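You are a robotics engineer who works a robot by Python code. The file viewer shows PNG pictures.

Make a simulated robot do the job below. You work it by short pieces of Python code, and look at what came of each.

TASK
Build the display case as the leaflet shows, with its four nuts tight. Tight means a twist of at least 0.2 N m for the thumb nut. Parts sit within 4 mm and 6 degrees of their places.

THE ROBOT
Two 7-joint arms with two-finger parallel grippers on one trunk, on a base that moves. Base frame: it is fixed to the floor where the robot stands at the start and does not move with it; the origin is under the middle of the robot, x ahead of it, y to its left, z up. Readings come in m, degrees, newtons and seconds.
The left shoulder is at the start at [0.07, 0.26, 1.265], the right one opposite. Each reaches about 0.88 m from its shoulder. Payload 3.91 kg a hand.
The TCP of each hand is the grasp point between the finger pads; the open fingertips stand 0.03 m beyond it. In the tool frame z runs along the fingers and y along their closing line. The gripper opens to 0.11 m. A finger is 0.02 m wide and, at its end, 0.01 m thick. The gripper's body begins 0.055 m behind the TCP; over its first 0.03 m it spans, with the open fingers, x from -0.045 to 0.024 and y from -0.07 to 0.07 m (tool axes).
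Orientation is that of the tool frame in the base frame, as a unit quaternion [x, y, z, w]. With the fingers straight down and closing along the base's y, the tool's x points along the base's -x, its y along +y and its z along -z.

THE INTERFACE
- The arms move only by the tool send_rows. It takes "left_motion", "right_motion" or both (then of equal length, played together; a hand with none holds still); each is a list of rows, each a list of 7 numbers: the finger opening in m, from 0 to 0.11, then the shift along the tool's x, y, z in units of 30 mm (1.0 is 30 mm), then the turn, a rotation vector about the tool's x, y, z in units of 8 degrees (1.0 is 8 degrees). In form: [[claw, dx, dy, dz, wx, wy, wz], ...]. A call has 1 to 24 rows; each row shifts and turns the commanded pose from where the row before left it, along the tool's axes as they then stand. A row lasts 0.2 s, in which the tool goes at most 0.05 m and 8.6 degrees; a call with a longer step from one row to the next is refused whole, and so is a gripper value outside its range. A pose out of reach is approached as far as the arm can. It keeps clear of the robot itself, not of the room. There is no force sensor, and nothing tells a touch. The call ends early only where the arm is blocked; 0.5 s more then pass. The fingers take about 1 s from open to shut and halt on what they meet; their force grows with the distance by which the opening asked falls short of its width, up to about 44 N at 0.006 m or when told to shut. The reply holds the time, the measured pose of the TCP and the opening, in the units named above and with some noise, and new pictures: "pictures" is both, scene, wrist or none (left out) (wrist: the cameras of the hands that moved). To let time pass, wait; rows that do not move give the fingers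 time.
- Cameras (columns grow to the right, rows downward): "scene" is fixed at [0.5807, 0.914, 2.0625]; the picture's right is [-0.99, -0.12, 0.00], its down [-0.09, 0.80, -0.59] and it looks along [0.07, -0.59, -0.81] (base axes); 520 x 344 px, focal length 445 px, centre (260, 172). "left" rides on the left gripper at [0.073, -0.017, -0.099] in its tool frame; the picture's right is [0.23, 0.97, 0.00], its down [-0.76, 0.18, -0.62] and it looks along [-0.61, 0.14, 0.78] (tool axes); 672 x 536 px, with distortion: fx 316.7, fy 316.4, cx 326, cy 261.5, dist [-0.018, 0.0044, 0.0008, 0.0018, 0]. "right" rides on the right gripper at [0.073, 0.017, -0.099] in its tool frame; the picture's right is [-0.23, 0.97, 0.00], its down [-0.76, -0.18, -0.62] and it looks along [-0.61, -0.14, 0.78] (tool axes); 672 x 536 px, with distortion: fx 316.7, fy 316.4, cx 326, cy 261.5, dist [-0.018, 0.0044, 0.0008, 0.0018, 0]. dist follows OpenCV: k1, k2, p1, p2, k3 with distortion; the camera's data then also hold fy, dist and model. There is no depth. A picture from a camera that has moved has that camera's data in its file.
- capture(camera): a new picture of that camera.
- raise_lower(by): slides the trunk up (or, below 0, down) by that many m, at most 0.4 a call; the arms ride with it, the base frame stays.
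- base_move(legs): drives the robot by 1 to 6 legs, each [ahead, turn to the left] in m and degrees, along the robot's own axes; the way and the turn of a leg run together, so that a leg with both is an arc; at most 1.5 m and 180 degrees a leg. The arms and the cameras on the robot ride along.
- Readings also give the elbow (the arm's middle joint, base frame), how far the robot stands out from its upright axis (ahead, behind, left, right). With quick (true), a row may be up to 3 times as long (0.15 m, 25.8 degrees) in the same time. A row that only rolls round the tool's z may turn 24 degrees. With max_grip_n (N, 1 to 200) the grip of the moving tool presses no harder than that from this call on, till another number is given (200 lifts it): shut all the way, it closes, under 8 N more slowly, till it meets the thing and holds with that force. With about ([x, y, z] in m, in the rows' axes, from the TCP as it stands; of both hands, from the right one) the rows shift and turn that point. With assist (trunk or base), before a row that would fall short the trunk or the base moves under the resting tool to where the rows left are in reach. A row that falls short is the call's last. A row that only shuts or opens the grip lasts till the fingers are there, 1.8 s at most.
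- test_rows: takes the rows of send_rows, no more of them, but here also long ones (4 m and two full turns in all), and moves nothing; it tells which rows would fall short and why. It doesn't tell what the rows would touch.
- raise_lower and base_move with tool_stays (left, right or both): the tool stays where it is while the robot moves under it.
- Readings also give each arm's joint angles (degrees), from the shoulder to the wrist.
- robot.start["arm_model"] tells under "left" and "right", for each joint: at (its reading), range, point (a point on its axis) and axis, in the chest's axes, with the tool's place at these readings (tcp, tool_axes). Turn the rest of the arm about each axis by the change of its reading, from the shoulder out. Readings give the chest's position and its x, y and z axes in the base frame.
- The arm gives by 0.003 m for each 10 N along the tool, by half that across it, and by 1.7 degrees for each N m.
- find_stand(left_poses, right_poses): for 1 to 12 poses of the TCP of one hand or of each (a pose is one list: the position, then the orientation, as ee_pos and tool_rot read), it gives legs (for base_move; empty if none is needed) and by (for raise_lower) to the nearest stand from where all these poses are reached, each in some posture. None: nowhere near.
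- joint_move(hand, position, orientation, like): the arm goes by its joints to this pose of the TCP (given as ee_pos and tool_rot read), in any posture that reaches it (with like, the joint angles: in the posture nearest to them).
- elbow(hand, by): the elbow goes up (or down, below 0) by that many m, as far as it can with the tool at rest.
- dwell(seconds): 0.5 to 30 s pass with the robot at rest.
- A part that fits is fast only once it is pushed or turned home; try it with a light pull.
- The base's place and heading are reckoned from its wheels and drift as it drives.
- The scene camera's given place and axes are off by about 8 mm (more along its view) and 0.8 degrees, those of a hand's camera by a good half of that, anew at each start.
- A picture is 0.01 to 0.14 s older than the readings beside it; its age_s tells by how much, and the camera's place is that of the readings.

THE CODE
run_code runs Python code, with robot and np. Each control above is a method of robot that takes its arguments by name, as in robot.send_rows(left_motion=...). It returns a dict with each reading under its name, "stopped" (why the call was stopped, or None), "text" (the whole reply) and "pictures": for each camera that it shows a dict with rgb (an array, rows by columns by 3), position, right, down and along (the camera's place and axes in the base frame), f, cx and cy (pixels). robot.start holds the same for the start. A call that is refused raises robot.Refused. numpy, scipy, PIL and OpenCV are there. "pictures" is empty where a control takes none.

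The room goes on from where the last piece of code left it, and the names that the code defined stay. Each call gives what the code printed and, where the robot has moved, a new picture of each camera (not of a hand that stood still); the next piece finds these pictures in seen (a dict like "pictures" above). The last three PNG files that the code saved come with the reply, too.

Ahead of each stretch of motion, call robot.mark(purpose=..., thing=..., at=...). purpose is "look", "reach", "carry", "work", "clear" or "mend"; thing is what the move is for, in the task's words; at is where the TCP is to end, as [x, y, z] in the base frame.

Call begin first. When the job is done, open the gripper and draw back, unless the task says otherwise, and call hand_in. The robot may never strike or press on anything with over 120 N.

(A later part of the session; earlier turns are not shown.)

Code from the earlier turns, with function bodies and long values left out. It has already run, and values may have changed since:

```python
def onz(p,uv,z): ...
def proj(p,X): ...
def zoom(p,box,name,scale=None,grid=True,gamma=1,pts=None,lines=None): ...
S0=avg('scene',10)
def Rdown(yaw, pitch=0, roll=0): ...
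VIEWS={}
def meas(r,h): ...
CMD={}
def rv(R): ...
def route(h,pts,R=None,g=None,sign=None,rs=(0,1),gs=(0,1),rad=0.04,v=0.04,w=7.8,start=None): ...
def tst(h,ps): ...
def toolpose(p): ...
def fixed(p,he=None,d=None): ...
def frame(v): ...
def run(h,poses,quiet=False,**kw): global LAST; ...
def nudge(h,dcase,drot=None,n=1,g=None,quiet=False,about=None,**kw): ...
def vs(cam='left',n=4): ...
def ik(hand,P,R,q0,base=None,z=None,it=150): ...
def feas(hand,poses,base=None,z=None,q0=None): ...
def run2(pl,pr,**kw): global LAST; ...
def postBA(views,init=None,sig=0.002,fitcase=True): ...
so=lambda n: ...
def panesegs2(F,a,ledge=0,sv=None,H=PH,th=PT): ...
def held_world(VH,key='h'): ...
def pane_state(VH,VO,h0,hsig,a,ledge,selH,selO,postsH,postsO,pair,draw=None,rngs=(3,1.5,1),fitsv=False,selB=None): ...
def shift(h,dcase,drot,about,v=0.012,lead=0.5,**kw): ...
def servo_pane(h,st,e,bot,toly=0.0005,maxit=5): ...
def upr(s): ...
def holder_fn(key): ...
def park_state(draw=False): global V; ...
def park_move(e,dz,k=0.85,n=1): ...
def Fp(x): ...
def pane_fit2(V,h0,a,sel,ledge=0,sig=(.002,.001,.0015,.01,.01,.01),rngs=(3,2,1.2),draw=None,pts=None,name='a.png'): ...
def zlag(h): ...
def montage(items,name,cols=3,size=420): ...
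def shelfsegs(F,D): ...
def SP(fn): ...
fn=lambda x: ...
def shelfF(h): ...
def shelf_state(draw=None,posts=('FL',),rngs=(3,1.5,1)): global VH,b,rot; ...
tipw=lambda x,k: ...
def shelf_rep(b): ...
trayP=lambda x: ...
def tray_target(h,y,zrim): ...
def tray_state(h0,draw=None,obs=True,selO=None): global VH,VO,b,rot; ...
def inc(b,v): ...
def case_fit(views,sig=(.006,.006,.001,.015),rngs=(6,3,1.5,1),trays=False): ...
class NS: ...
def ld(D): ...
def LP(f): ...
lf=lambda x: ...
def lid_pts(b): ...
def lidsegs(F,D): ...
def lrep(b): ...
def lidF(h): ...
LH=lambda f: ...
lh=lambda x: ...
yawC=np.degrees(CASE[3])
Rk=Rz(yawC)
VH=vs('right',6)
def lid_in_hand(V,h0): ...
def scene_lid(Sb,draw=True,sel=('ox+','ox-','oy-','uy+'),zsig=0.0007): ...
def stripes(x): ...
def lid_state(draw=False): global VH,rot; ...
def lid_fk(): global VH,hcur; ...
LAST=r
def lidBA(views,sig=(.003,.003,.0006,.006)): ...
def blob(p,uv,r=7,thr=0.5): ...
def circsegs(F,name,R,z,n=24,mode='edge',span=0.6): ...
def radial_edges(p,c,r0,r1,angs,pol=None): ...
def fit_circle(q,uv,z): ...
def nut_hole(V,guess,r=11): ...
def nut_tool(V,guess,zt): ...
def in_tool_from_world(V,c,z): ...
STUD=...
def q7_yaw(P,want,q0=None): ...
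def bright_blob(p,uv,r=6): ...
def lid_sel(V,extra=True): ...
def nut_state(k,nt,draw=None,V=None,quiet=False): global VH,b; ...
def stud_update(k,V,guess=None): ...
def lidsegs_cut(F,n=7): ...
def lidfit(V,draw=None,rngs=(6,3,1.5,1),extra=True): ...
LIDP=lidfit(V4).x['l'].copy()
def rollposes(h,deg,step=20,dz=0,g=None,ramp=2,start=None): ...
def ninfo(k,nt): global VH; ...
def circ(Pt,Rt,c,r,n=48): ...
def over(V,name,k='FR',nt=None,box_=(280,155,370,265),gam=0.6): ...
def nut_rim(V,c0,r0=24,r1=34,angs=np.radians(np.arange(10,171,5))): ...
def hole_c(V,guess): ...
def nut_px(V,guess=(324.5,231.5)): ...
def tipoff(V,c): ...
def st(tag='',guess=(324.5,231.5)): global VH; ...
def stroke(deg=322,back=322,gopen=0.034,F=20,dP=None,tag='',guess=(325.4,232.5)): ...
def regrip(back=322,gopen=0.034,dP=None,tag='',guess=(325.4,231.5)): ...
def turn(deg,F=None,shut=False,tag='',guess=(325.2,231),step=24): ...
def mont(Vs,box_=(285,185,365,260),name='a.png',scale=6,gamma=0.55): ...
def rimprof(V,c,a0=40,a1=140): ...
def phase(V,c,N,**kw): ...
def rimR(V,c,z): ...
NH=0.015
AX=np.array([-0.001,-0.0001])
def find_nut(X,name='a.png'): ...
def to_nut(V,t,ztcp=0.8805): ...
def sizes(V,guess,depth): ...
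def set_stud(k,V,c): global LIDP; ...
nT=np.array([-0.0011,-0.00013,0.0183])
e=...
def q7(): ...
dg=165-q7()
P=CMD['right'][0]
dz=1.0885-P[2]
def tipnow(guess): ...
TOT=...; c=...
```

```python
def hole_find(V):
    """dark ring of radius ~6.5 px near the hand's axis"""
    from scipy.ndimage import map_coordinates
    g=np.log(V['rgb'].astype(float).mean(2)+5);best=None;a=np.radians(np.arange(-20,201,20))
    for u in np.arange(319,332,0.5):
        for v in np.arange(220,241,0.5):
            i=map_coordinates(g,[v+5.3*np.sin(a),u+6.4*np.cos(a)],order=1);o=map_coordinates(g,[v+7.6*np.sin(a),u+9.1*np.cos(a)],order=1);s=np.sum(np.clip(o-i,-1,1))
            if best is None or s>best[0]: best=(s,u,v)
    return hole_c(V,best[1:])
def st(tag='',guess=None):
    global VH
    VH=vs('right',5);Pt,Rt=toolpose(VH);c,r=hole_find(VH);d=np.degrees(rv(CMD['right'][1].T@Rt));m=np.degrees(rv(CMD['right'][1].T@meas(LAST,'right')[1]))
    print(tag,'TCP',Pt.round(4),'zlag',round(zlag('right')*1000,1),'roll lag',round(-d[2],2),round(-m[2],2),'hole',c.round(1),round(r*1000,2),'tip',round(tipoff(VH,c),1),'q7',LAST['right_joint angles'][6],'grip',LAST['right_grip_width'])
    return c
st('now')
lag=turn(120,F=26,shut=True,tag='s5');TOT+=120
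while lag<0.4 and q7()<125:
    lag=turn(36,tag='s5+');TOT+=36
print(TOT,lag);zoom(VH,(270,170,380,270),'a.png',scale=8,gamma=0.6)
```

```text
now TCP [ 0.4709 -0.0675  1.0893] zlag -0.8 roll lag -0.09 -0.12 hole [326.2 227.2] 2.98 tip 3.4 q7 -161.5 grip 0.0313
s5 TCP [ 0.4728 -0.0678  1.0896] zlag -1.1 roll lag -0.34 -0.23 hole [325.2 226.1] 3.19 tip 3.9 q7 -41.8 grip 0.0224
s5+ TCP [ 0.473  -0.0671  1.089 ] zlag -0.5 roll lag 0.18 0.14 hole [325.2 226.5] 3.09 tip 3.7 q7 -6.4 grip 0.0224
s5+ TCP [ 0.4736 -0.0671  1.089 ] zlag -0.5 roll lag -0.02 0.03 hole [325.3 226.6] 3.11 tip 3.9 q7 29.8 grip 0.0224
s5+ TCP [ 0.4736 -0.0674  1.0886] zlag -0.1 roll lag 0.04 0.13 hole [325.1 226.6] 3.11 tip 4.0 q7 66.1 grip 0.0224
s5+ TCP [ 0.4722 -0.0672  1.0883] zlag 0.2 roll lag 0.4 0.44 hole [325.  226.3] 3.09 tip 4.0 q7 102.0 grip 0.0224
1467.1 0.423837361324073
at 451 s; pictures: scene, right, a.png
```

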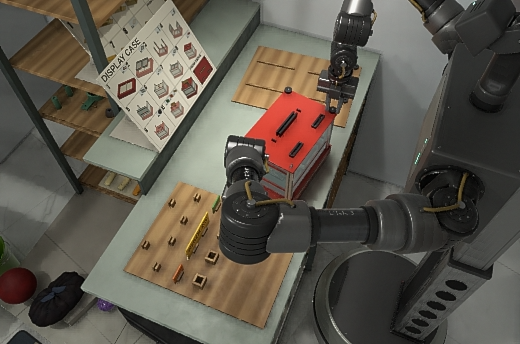

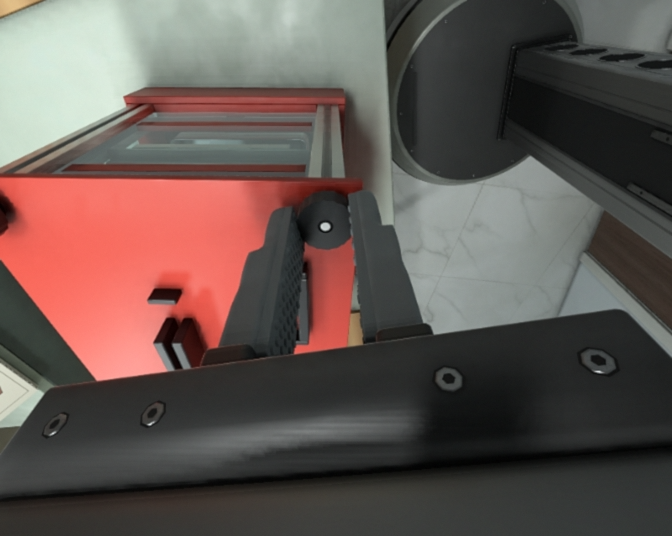

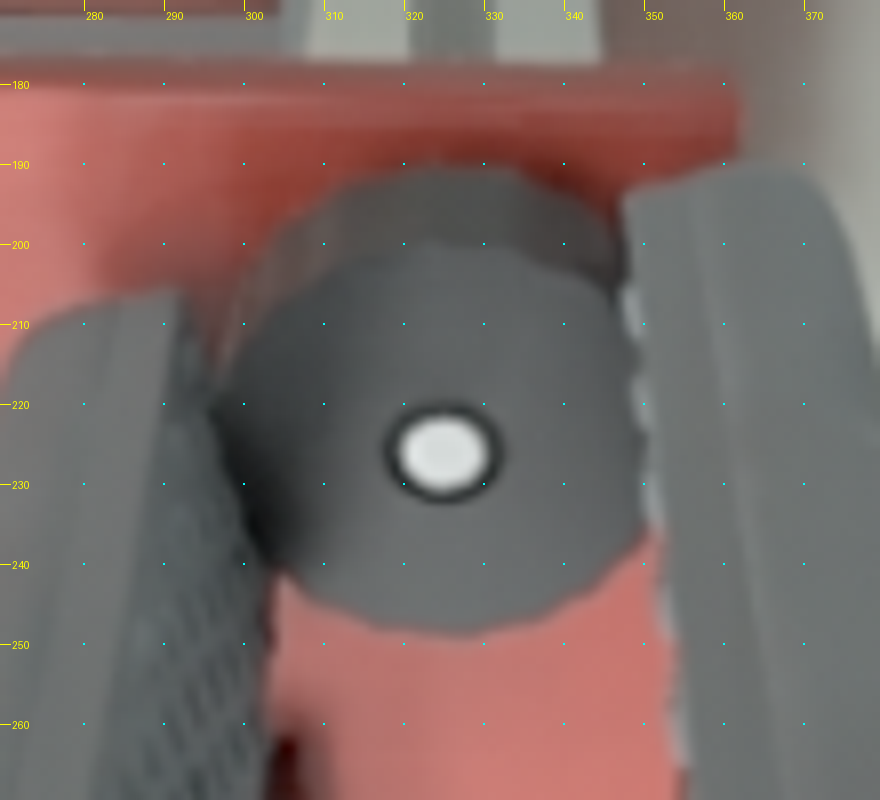

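```python
robot.mark(purpose='work',thing='tighten the second thumb nut',at=list(map(float,CMD['right'][0])))
for i in range(3):
    lag=turn(14 if i==0 else 10,F=32,tag='t%d'%i)
    if lag>0.65: break
if lag>0.65:
    P,R,g=CMD['right'];robot.mark(purpose='clear',thing='let go of the tight thumb nut',at=list(map(float,P)))
    run('right',[(P,R,0.032)],quiet=True,max_grip_n=200);st('open')
```

```text
t0 TCP [ 0.4714 -0.0665  1.0889] zlag -0.4 roll lag 0.68 0.82 hole [324.9 225.8] 3.12 tip 4.1 q7 115.8 grip 0.023
open TCP [ 0.4724 -0.0677  1.0866] zlag 1.9 roll lag -0.11 -0.1 hole [326.6 229.5] 3.19 tip 4.3 q7 116.3 grip 0.0321
at 452 s; pictures: scene, right
```

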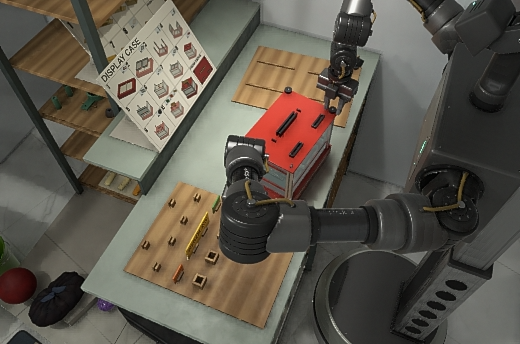

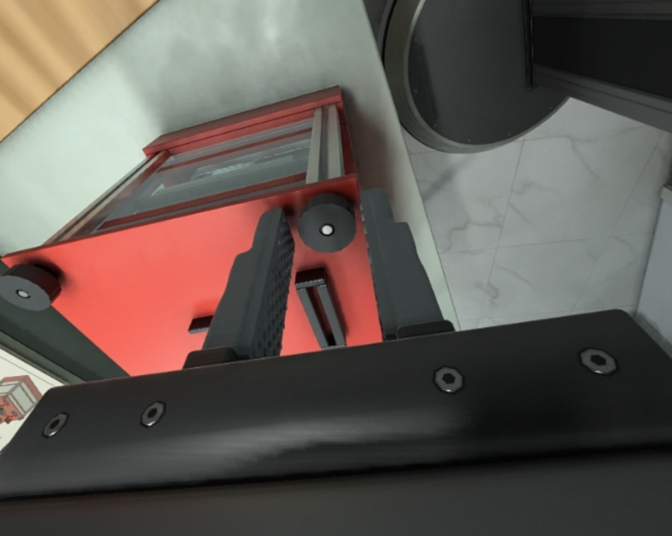

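```python
c3,ax=nut_hole(V3:=VIEWS['nut1'],(367,273),r=5)
VL=vs('left',6);VIEWS['signsL0']=VL;qL=fixed(VL)
zoom(VL,(90,190,170,290),'a.png',scale=10,gamma=0.8);zoom(VL,(80,0,180,60),'b.png',scale=10,gamma=0.8)
S=vs('scene',8);VIEWS['signsS0']=S;zoom(S,(160,185,240,295),'c.png',scale=10)
print(LAST['left_elbow'] if 'left_elbow' in LAST else [k for k in LAST])
```

```text
[0.643, 0.5403, 1.3745]
at 452 s; pictures: a.png, b.png, c.png
```

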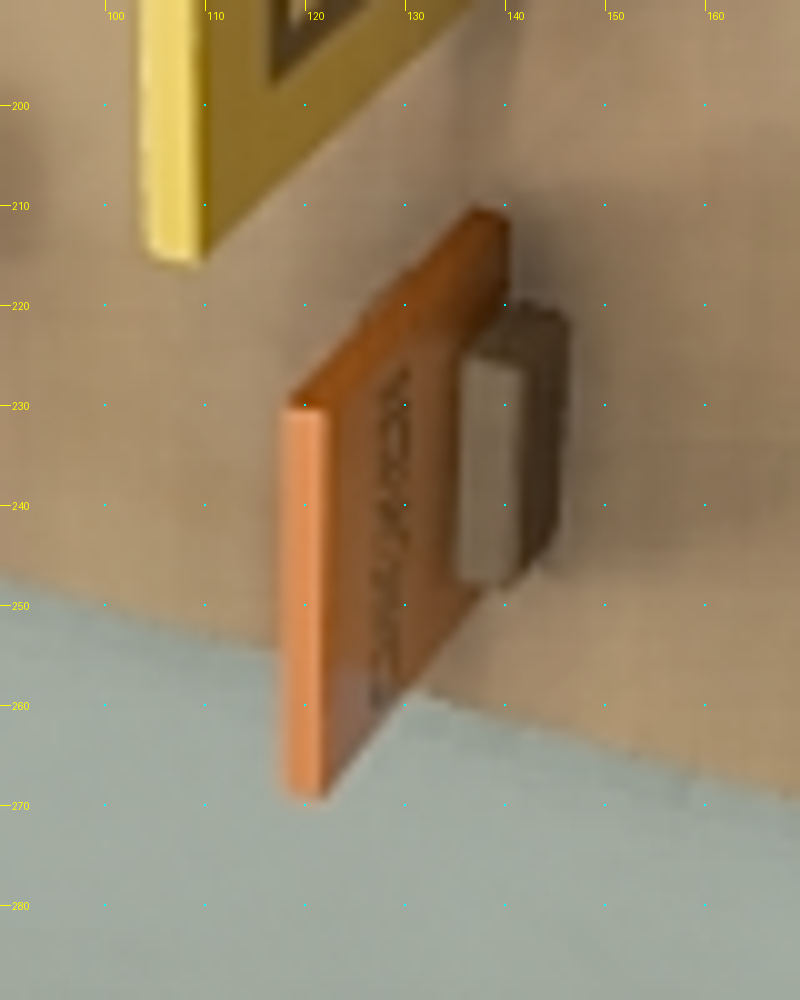

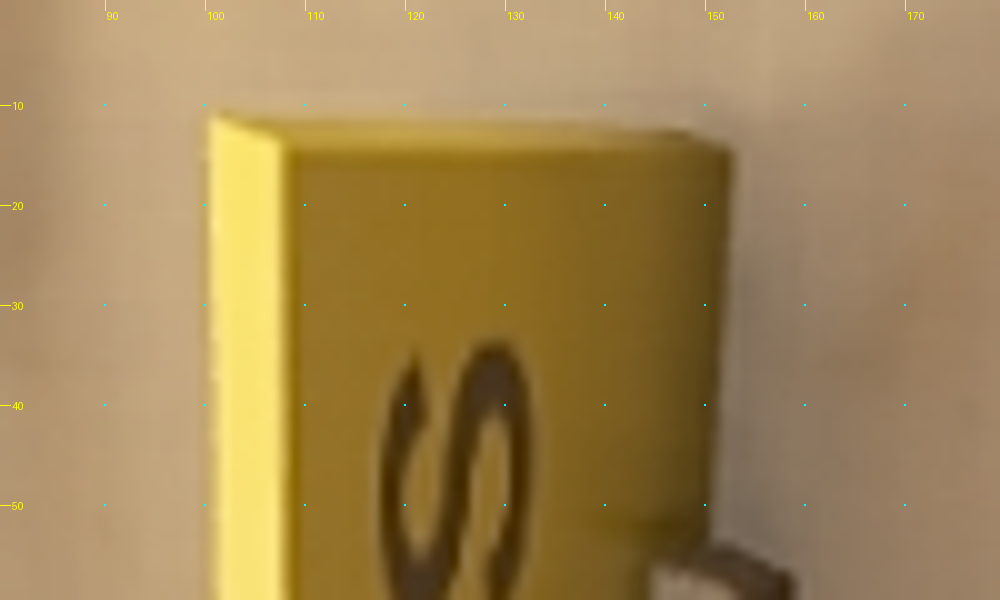

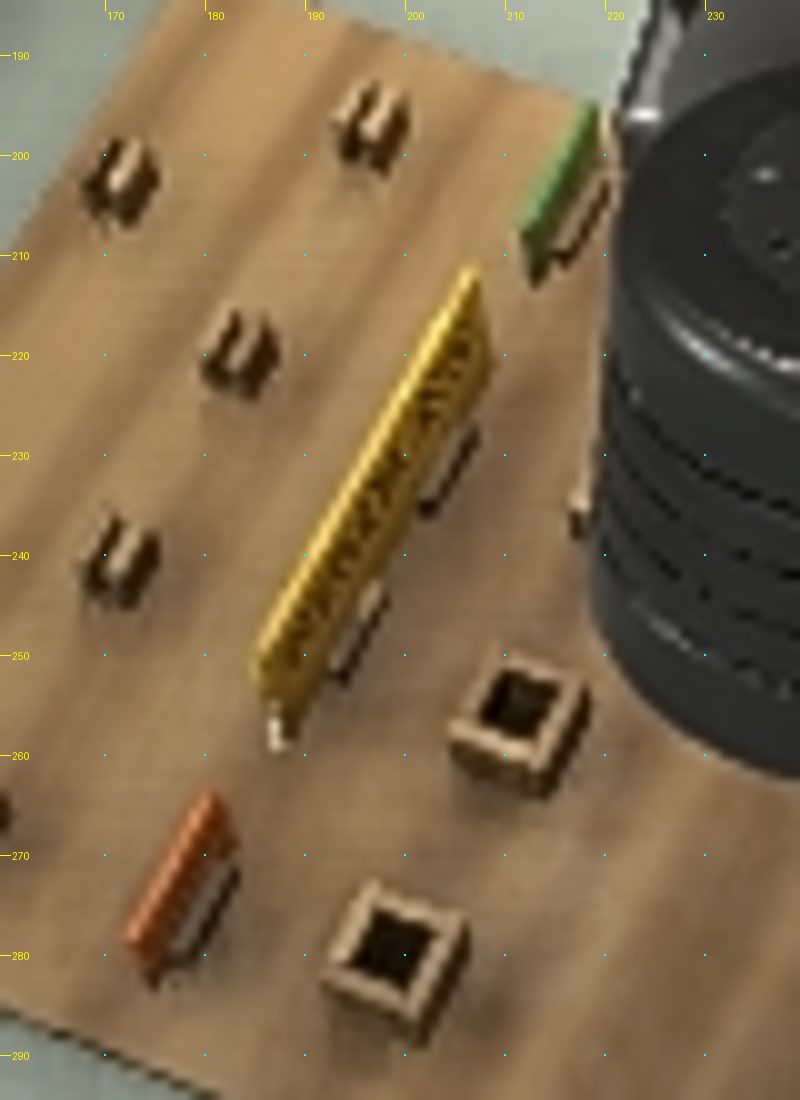

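```python
def vert(q,bot,top,z0=0.8455):
    B=onz(q,bot,z0);zs=np.linspace(0.86,0.93,701);d=[np.linalg.norm(proj(q,[B[0],B[1],z])[0]-top) for z in zs];return B,zs[np.argmin(d)],min(d)
Bo,zo,r=vert(qL,(140.3,211.3),(122.3,230.2));print(Bo,zo,r)
By,zy,r=vert(qL,(153,14.7),(108,14.3));print(By,zy,r)
Oa,Ob=onz(qL,(120.2,230),zo),onz(qL,(119.8,269.3),zo);Ya,Yb=onz(qL,(104.2,12.7),zy),onz(qL,(106.8,215.5),zy)
for A,B in ((Oa,Ob),(Ya,Yb)): print(((A+B)/2).round(4),np.linalg.norm(B-A),np.degrees(np.arctan2(*(B-A)[[1,0]])))
qS=fixed(S,d=S0['d']) if 'd' in S0 else fixed(S)
for a,b_ in (((181,263.5),(172.5,279.5)),((218.3,194.5),(212,208)),((206.7,211),(185,250.5))):
    z=zy if a[0]==206.7 else zo;A,B=onz(qS,a,z),onz(qS,b_,z);print(((A+B)/2).round(4),np.linalg.norm(B-A),np.degrees(np.arctan2(*(B-A)[[1,0]])))
SG={'orange':(Oa+Ob)/2,'yellow':(Ya+Yb)/2}
u=(Yb-Ya)/np.linalg.norm(Yb-Ya);F=frame(LIDP)
HOLD={'orange':np.array([-0.0621,0.066,0]),'green':np.array([-0.0621,-0.066,0]),'yellow':np.array([0.0099,0,0])}
SG['green']=np.r_[(SG['yellow']-u*0.125)[:2],zo]
for k in SG:
    for yo in (0,180):
        print(k,yo,feas('left',[('pick',SG[k]+[0,0,0.012],Rdown(65+yo)),('hov',SG[k]+[0,0,0.07],Rdown(65+yo)),('place',F(HOLD[k])+[0,0,0.045],Rdown(yawC+90+yo)),('above',F(HOLD[k])+[0,0,0.08],Rdown(yawC+90+yo))]))
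print(yawC,np.degrees(LIDP[3]))
```

```text
[0.8607 0.4163 0.8455] 0.8815 0.2126769318880968
[0.8155 0.2523 0.8455] 0.9044 0.5337024782859028
[0.8693 0.4404 0.8815] 0.05028589805369011 74.71988800499375
[0.8358 0.3195 0.9044] 0.13969021941082277 74.76857384863703
[0.8677 0.44   0.8815] 0.0510773701329352 75.59256820701474
[0.8025 0.1989 0.8815] 0.05202524026132024 78.29416740407908
[0.8354 0.3174 0.9044] 0.13965924687360298 74.96207868381373
orange 0 pick:14(j7) hov:14(j7) place:21(j2) above:22(j2)
orange 180 pick:22(j5) hov:19(j5) place:22(j2) above:22(j2)
yellow 0 pick:22(j3) hov:21(j3) place:9(j2) above:9(j2)
yellow 180 pick:21(j5) hov:20(j5) place:9(j2) above:9(j2)
green 0 pick:24(j3) hov:23(j5) place:3(j2) above:4(j2)
green 180 pick:20(j5) hov:20(j5) place:3(j2) above:4(j2)
-25.49549866303692 -25.813860869210565
at 452 s; pictures: none, as the robot has not moved
```

```python
P,R,g=CMD['right'];N3=np.array([0.4065,-0.319,0.935])
pr=route('right',[P+[0,0,0.035],np.array([0.415,-0.29,1.11]),N3+[0,0,0.05],N3],R=Rdown(75),g=0.036,rs=(0.08,0.85),gs=(0.2,0.5),rad=0.05)
pl=route('left',[SG['orange']+[0,0,0.085]],R=Rdown(75),g=0.025,v=0.025)
tst('right',pr);tst('left',pl);print(len(pr),len(pl))
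q2,er,mg,j,el=ik('left',pl[-1][0],pl[-1][1],LAST['left_joint angles'],None,None,it=100);print(np.round(q2),mg,j,el)
```

```text
13 every row is in reach
12 every row is in reach
13 12
[  94.   30. -128.   55.  -61.   23. -150.] 18.78656409015167 3 [0.6539 0.5123 1.3204]
at 452 s; pictures: scene
```

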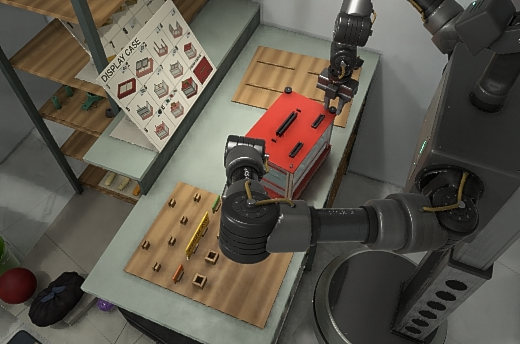

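```python
robot.mark(purpose='reach',thing='third thumb nut (the left hand makes room, over the orange sign)',at=[0.4065,-0.319,0.881])
run2(pl,pr)
V,c,t,Xw=find_nut(N3)
```

```text
left t 455.3 pos [0.8691, 0.4391, 0.9679] err mm [-0.2 -1.3  1.4] deg [-0.07  0.09  0.05] grip 0.0258 q [94.6, 30.1, -128.3, 56.0, -61.0, 22.7, -149.1] chest z 1.313 
right t 455.3 pos [0.4062, -0.3193, 0.9323] err mm [-0.3 -0.3 -2.7] deg [ 0.11  0.23 -0.11] grip 0.0357 q [93.9, 64.9, -122.6, 114.5, -62.7, -9.8, 46.2] chest z 1.313 
hole [325.  178.6] [10.9 11.7] tool [ 0.37 -0.1  69.78] world [ 0.4055 -0.3194  0.8621] R 12.14 TCP [ 0.4059 -0.3192  0.9319]
at 455 s; pictures: scene, right, left, a.png
```

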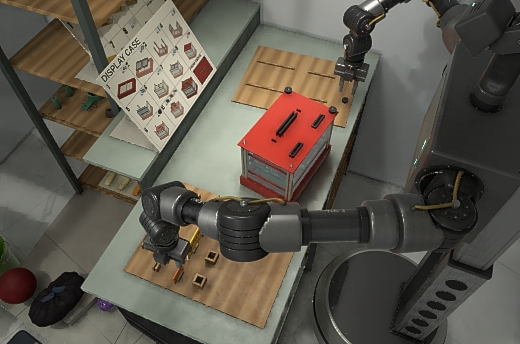

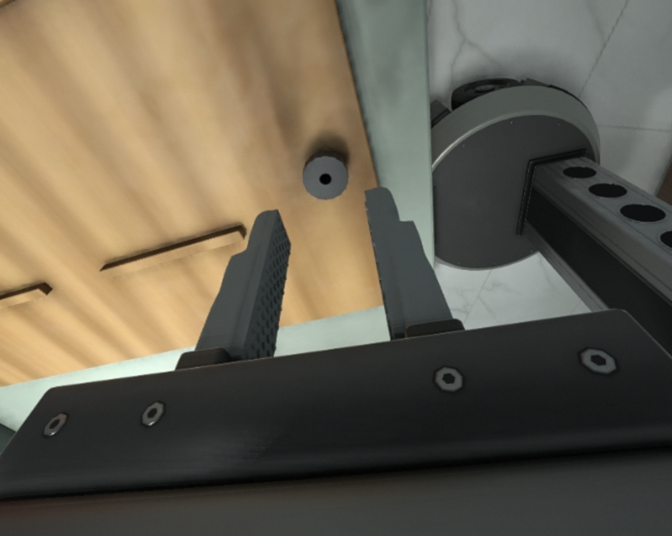

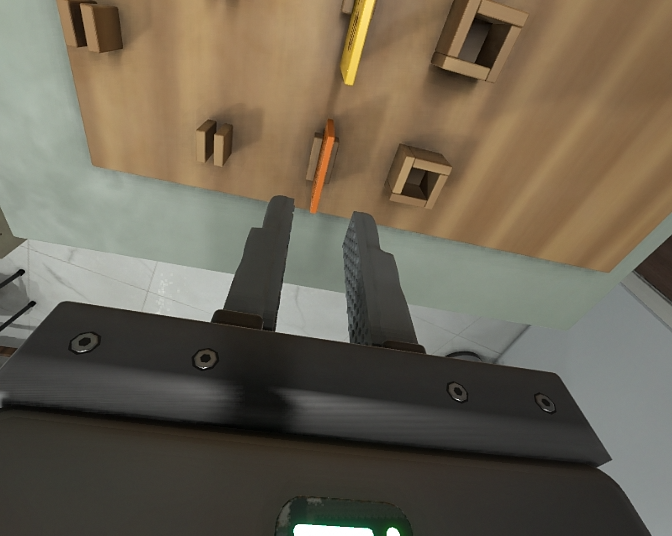

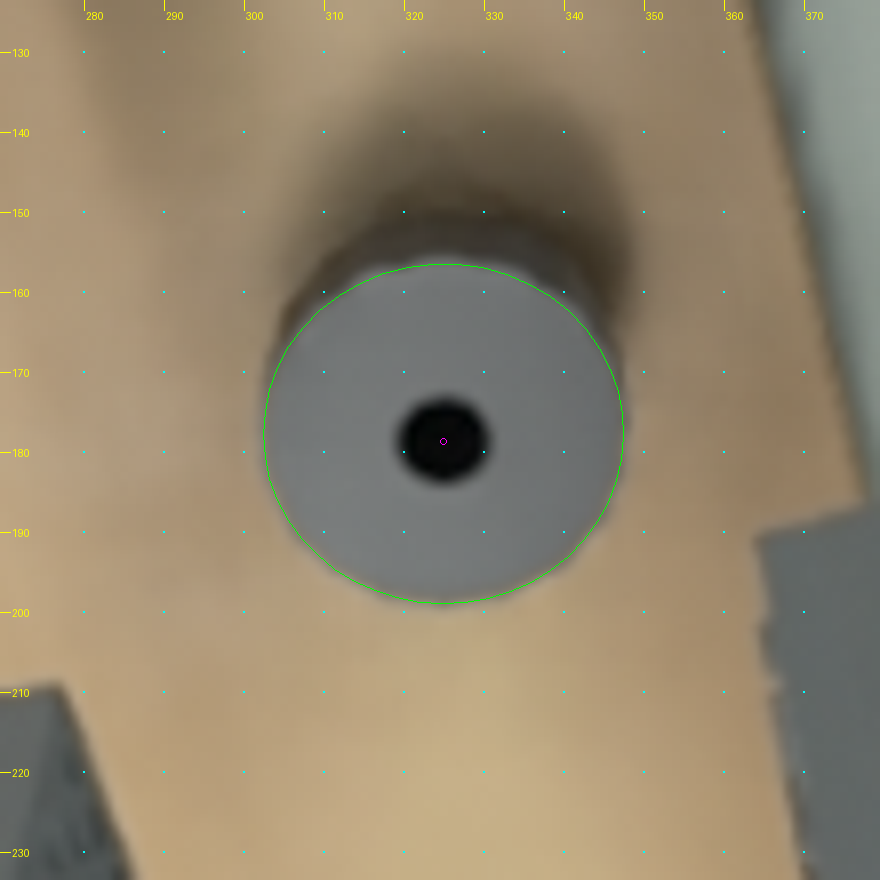

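```python
to_nut(V,t);V,c,t,Xw=find_nut(Xw)
if abs(t[0]-AX[0])<0.0011 and abs(t[1]-AX[1])<0.002 and 0.0165<t[2]<0.0205:
    P,R,g=CMD['right'];run('right',[(P,R,0.0)],max_grip_n=200,quiet=True)
    V,c,t,Xw=find_nut(Xw);print(sizes(V,c,t[2]),LAST['right_grip_width'])
```

```text
hole [322.2 236.4] [12.5 15.1] tool [-2.93 -1.78 20.21] world [ 0.4057 -0.3191  0.8621] R 12.18 TCP [ 0.4033 -0.3215  0.8823]
at 457 s; pictures: scene, right, a.png
```

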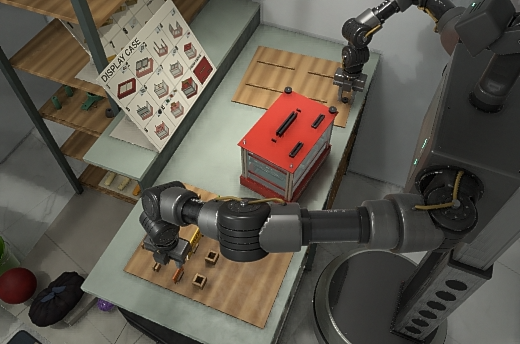

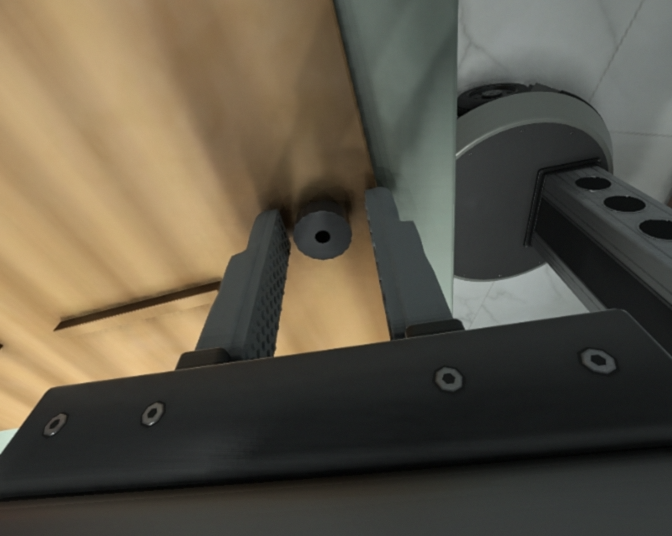

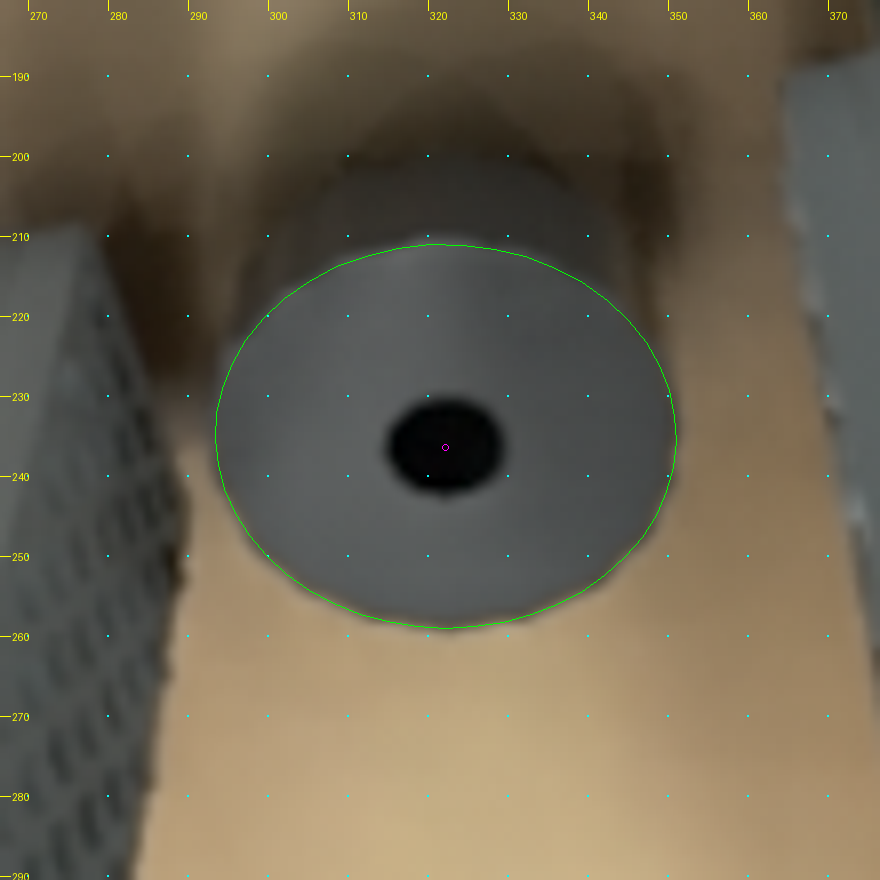

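```python
to_nut(V,t,0.881);V,c,t,Xw=find_nut(Xw)
if abs(t[0]-AX[0])<0.0011 and abs(t[1]-AX[1])<0.002 and 0.0165<t[2]<0.0205:
    P,R,g=CMD['right'];run('right',[(P,R,0.0)],max_grip_n=200,quiet=True)
    V,c,t,Xw=find_nut(Xw);print(sizes(V,c,t[2]),LAST['right_grip_width'])
for k in ('NL','FL'):
    S=frame(LIDP)(STUD[k])+[0,0,0.024]
    for yaw in (200,230,250):
        q2,er,mg,j,el=ik('right',S,Rdown(yaw),LAST['right_joint angles'][:6]+[-60],None,None,it=200);print(k,yaw,np.round(q2,0),round(mg),j,np.round(el,2))
```

```text
hole [326.2 233.8] [12.7 15.6] tool [-1.2   0.32 18.88] world [ 0.4063 -0.3192  0.8621] R 12.1 TCP [ 0.4064 -0.3205  0.881 ]
hole [324.7 232.8] [12.9 15.4] tool [-0.4  -0.11 18.62] world [ 0.4067 -0.3197  0.8621] R 12.1 TCP [ 0.4066 -0.3202  0.8807]
(array([324.71, 232.8 ]), array([12.94, 15.43]), np.float64(12.1), array([-0.4 , -0.11, 18.62])) 0.0229
NL 200 [ 114.  -12. -113.   96.  -59.   20.  -16.] 11 2 [ 0.5  -0.05  1.45]
NL 230 [ 114.  -12. -113.   96.  -59.   20.  -46.] 11 2 [ 0.5  -0.05  1.45]
NL 250 [ 114.  -12. -113.   96.  -59.   20.  -66.] 11 2 [ 0.5  -0.05  1.45]
FL 200 [ 108.  -16. -126.   58.  -63.   36.  -49.] 7 2 [ 0.51 -0.03  1.41]
FL 230 [ 108.  -16. -126.   58.  -63.   36.  -79.] 7 2 [ 0.51 -0.03  1.41]
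FL 250 [ 108.  -16. -126.   58.  -63.   36.  -99.] 7 2 [ 0.51 -0.03  1.41]
at 458 s; pictures: scene, right, a.png
```

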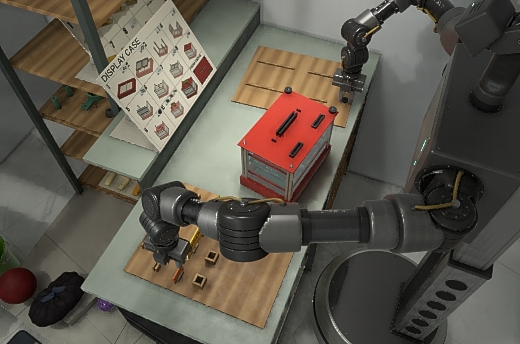

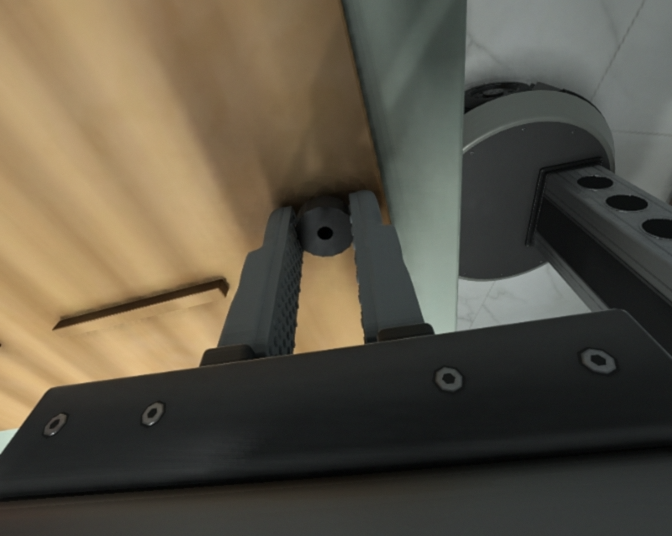

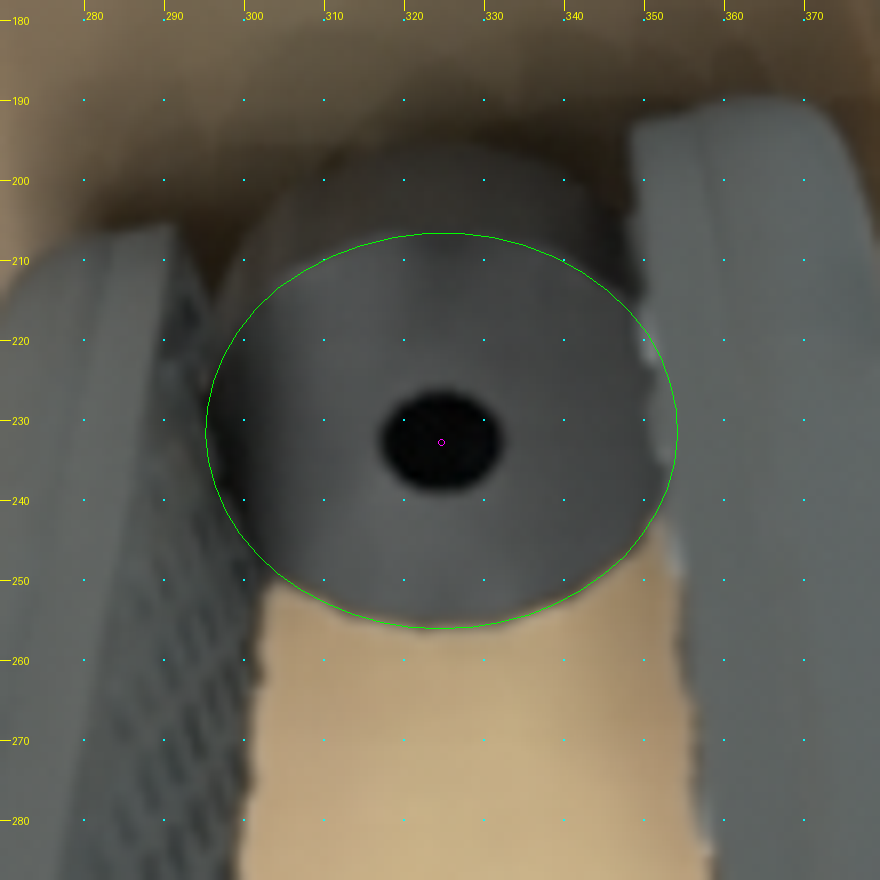

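```python
nT=np.array([-0.0004,-0.00011,0.0187]);K='FL';P,R,g=CMD['right'];S=frame(LIDP)(STUD[K]);T=S+[0.0015,0.0005,0.0337+0.023]
ps=route('right',[P+[0.02,0.03,0.26],T+[-0.03,-0.04,0.018],T],R=Rdown(215),rs=(0.04,0.97),rad=0.08,sign=-1)
tx=tst('right',ps);print(len(ps),T)
assert 'every row' in tx
robot.mark(purpose='carry',thing='third thumb nut to the far left stud',at=list(map(float,T-[0,0,0.034])))
run('right',ps)
V=vs('right',5);print(sizes(V,(324.7,232.8),nT[2]));b=lidfit(V);print(((b.x['l']-LIDP)*1000).round(1));b.draw(V,(100,50,560,350),'a.png')
g0=proj(b.posed(V),frame(b.x['l'])(STUD[K]))[0];zoom(V,(290,150,360,220),'b.png',scale=12,gamma=0.7,pts=[g0])
```

```text
22 every row is in reach
22 [0.7266 0.0895 1.1208]
right t 462.8 pos [0.7269, 0.0902, 1.1198] err mm [ 0.3  0.7 -1. ] deg [ 0.07 -0.22 -0.2 ] grip 0.0229 q [112.0, -16.2, -127.4, 58.5, -61.5, 40.0, -62.4] chest z 1.3162 
    cam-cmd [ 0.6 -0.4 -3.4] [-0.03 -0.22 -0.2 ]
(array([324.71, 232.84]), array([13.22, 15.56]), np.float64(12.02), array([-0.48, -0.13, 18.7 ]))
[-0.   0.4 -1.  -2.6]
at 463 s; pictures: scene, right, a.png, b.png
```

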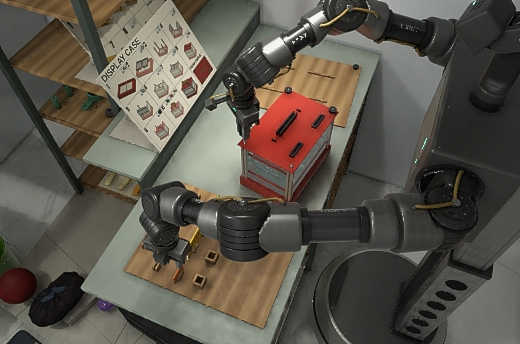

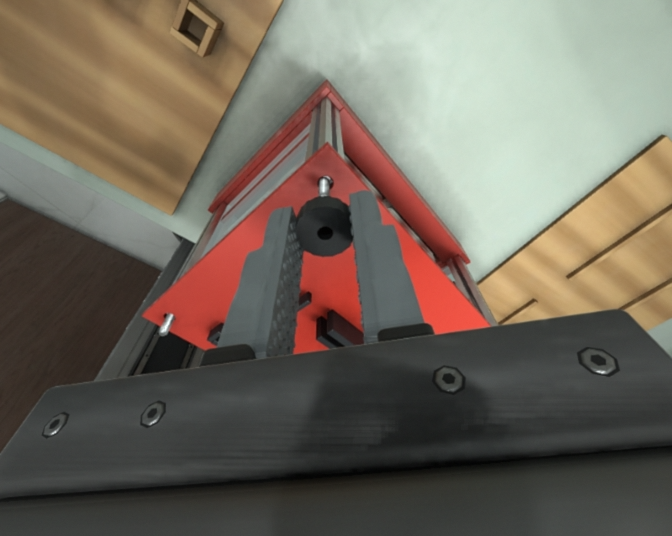

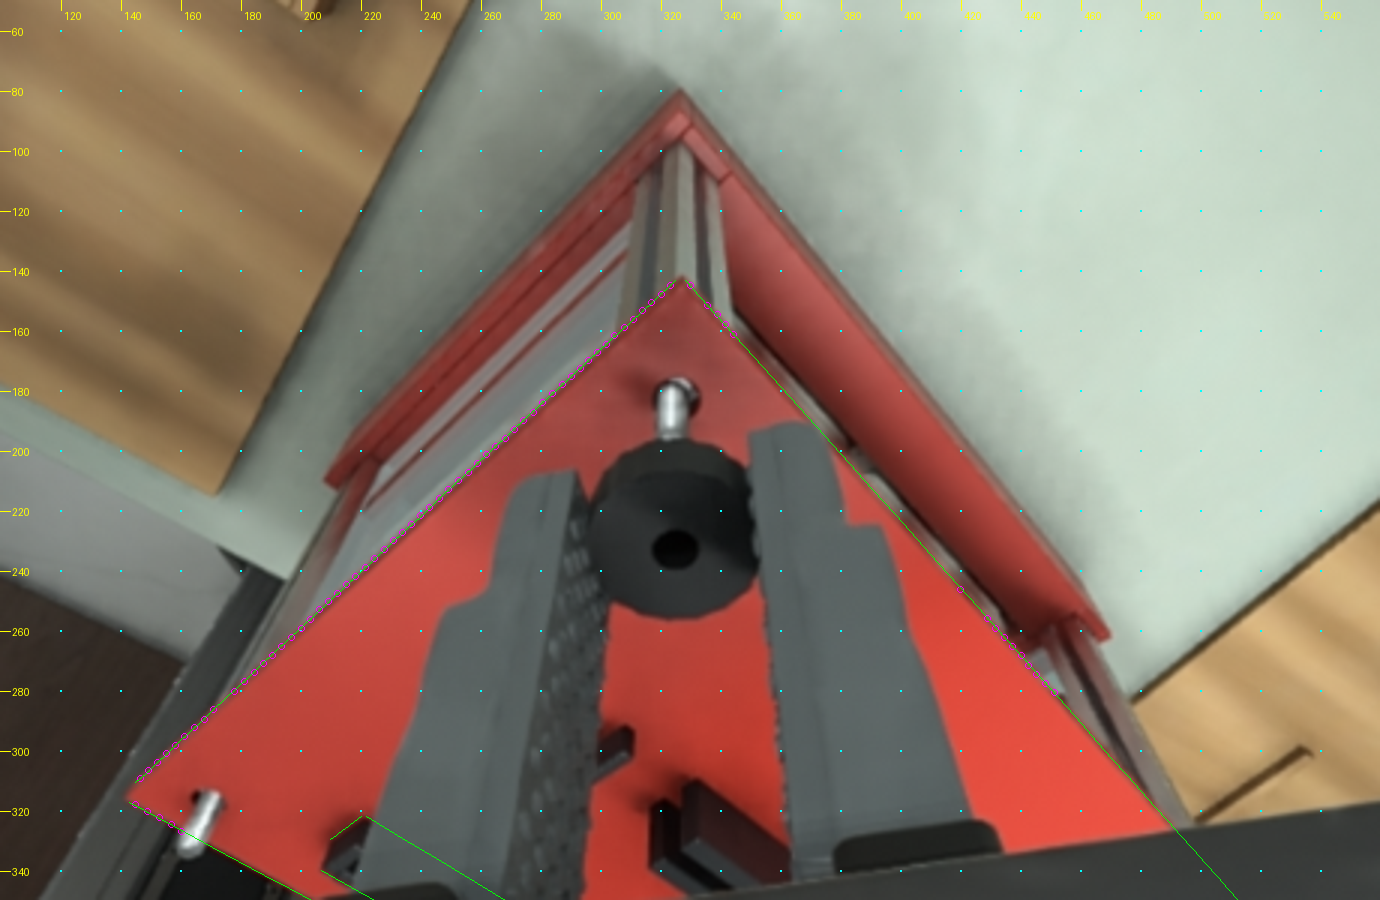

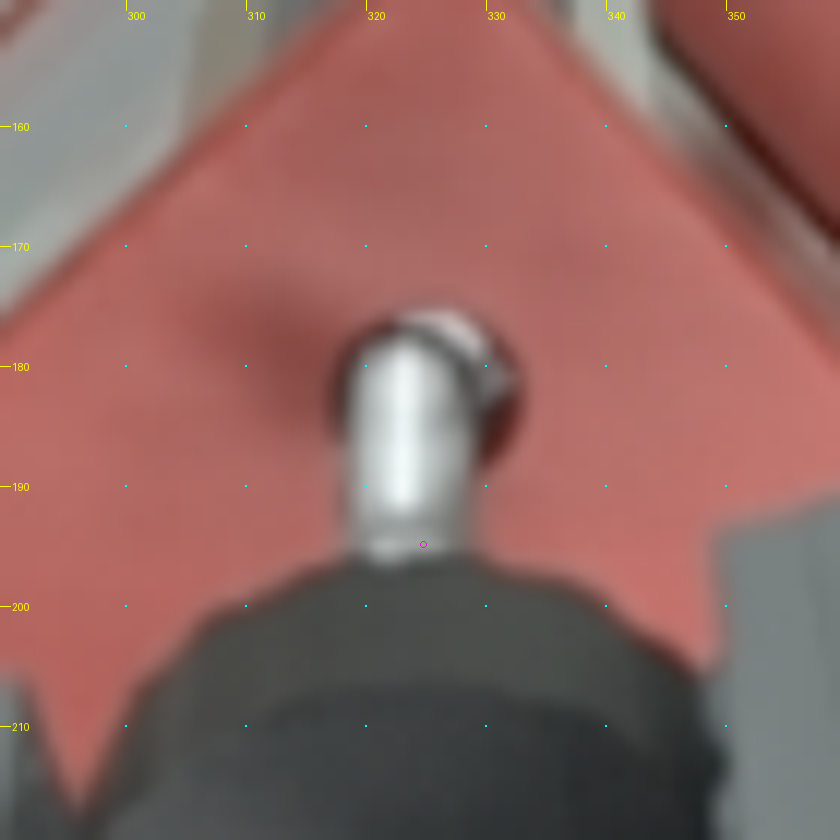

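```python
nT=np.array([-0.00055,-0.00013,0.0189])
set_stud(K,V,(323.5,198.0));e,tl=nut_state(K,nT,V=V)
shift('right',[-e[0],-e[1],0.002-e[2]],[0,0,0],[0,0,0],quiet=True)
e,tl=nut_state(K,nT,draw=(120,100,520,350));zoom(VH,(280,160,370,250),'b.png',scale=10,gamma=0.6)
```

```text
stud FL [ 78.87 124.07  15.  ] was [ 80.5 124.9  15. ]
nut bottom - tip [ 2.71  1.72 21.59] tilt [ 0.08 -0.18] dl [-0.1  0.1 -1.  -0.5] lag 2.2 [(77, 0.17)]
nut bottom - tip [-3.27 -0.42  3.36] tilt [ 0.08 -0.06] dl [ 1.9 -1.4 -0.   1. ] lag -0.1 [(82, 0.16)]
at 464 s; pictures: scene, right, a.png, b.png
```

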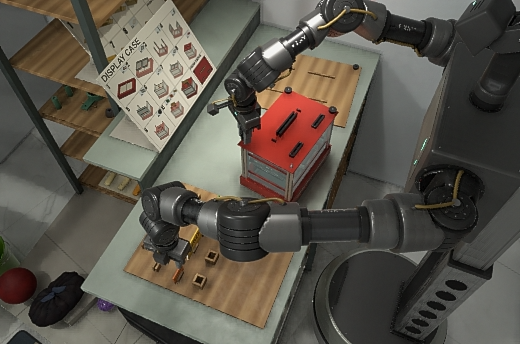

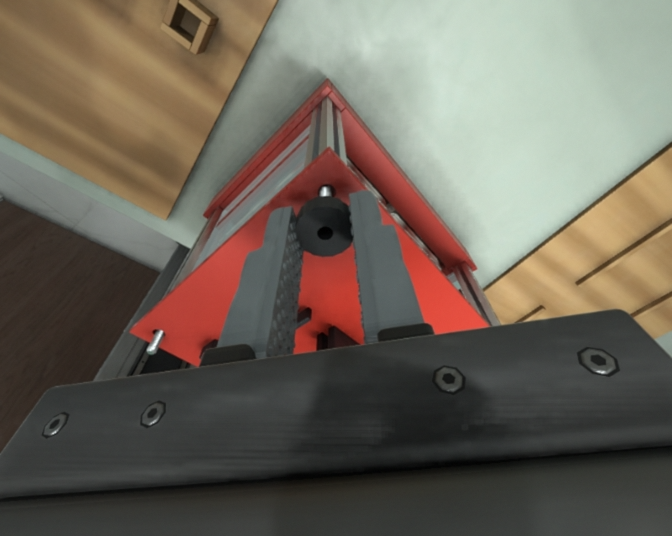

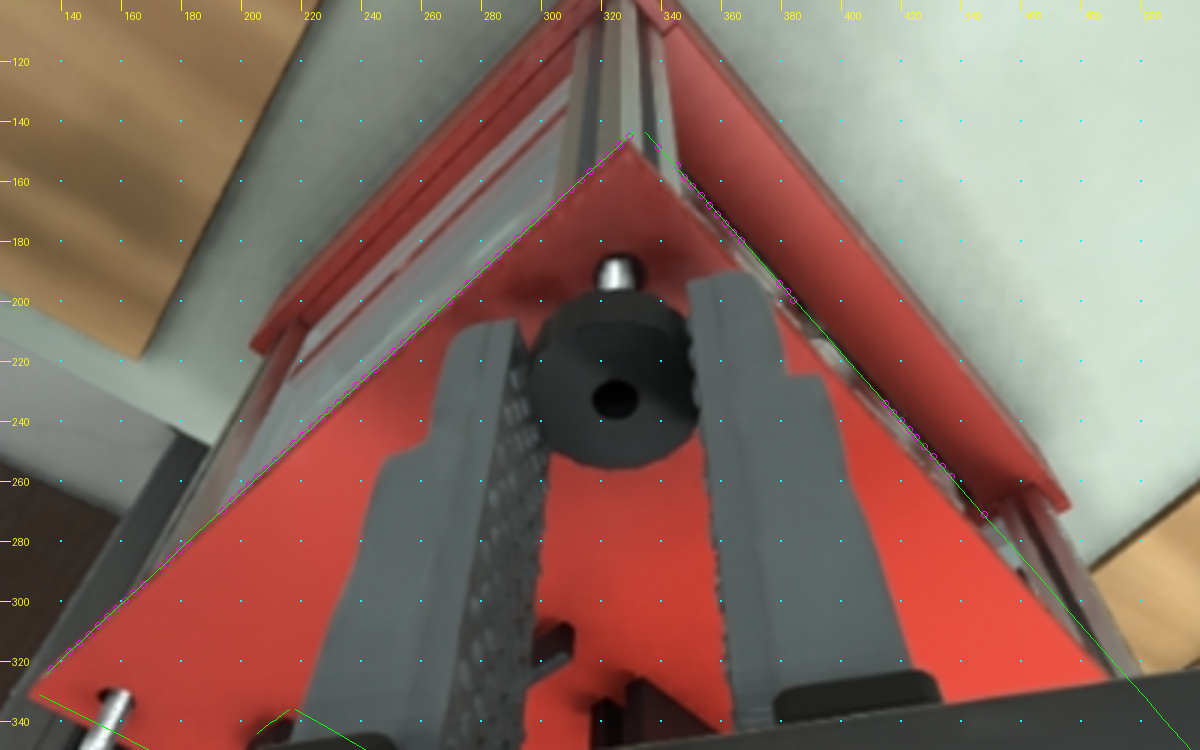

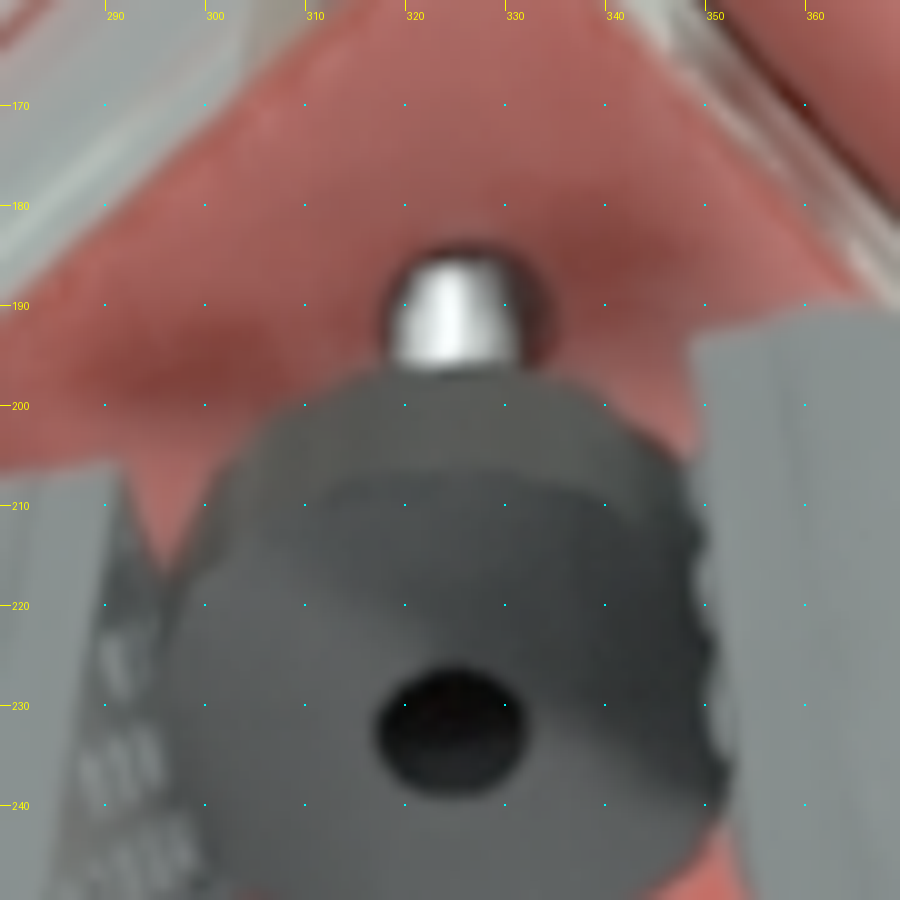

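```python
VF0=V;VF1=VH
def lid_hole(V,X0,zl,rfix=None,span=80,name=None):
    from scipy.ndimage import map_coordinates,gaussian_filter1d
    q=fixed(V);Pt,Rt=toolpose(V);rgb=V['rgb'].astype(float);red=rgb[...,0]-0.5*(rgb[...,1]+rgb[...,2]);X0=np.array([X0[0],X0[1],zl])
    for it in range(4):
        E=[]
        for a in np.radians(np.arange(-span,span+1,8)):
            d=Rt[:,0]*np.cos(a)+Rt[:,1]*np.sin(a);d[2]=0;r=np.arange(0.0015,0.0075,0.00005);uv=proj(q,X0+r[:,None]*d)
            v=map_coordinates(red,[uv[:,1],uv[:,0]],order=3);top=np.median(v[-20:]);i=np.nonzero(v<0.6*top)[0]
            if len(i) and i[-1]<len(r)-10: E.append(X0+r[i[-1]]*d)
        E=np.array(E)
        from scipy.optimize import least_squares
        f=lambda x:np.hypot(E[:,0]-x[0],E[:,1]-x[1])*1000-(x[2] if rfix is None else rfix)*1000
        s=least_squares(f,[X0[0],X0[1],0.0043],loss='soft_l1',f_scale=0.1,x_scale=0.001);X0=np.array([s.x[0],s.x[1],zl])
    if name: c=proj(q,X0)[0];zoom(V,(c[0]-25,c[1]-22,c[0]+25,c[1]+22),name,scale=14,gamma=0.7,pts=proj(q,E),lines=[proj(q,circ(X0,np.eye(3),[0,0,0],rfix or s.x[2]))])
    return X0,s.x[2],np.sqrt(np.mean(s.fun**2))
ZL=1.0485
H0,r0,rr=lid_hole(VF0,onz(fixed(VF0),(325,182.3),ZL),ZL,span=110);print(H0,r0,rr)
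H0,_,rr=lid_hole(VF0,H0,ZL,rfix=r0,name='a.png');TIP0=onz(fixed(VF0),(323.5,198.0),ZL+0.015);OFF=TIP0-H0;print(H0,rr,OFF)
def hstate(V=None,name='b.png'):
    global VH,H0
    VH=V or vs('right',5);H,_,rr=lid_hole(VH,H0,ZL,rfix=r0,name=name,span=64);Pt,Rt=toolpose(VH);nb=Pt+Rt@(nT+[0,0,NH]);e=Rk.T@(nb-(H+OFF));H0=H
    print('nut bottom - tip',(e*1000).round(2),'fit',round(rr,2),'hole',H.round(4),'lag',round(zlag('right')*1000,1));return e
e=hstate(VF1)
```

```text
[0.7251 0.0889 1.0485] 0.004325238106120014 0.14703214107095217
[0.7252 0.0889 1.0485] 0.07664107981828527 [-0.0015  0.0002  0.015 ]
nut bottom - tip [-0.07 -0.4   3.93] fit 0.07 hole [0.724  0.0889 1.0485] lag -0.1
at 464 s; pictures: a.png, b.png
```

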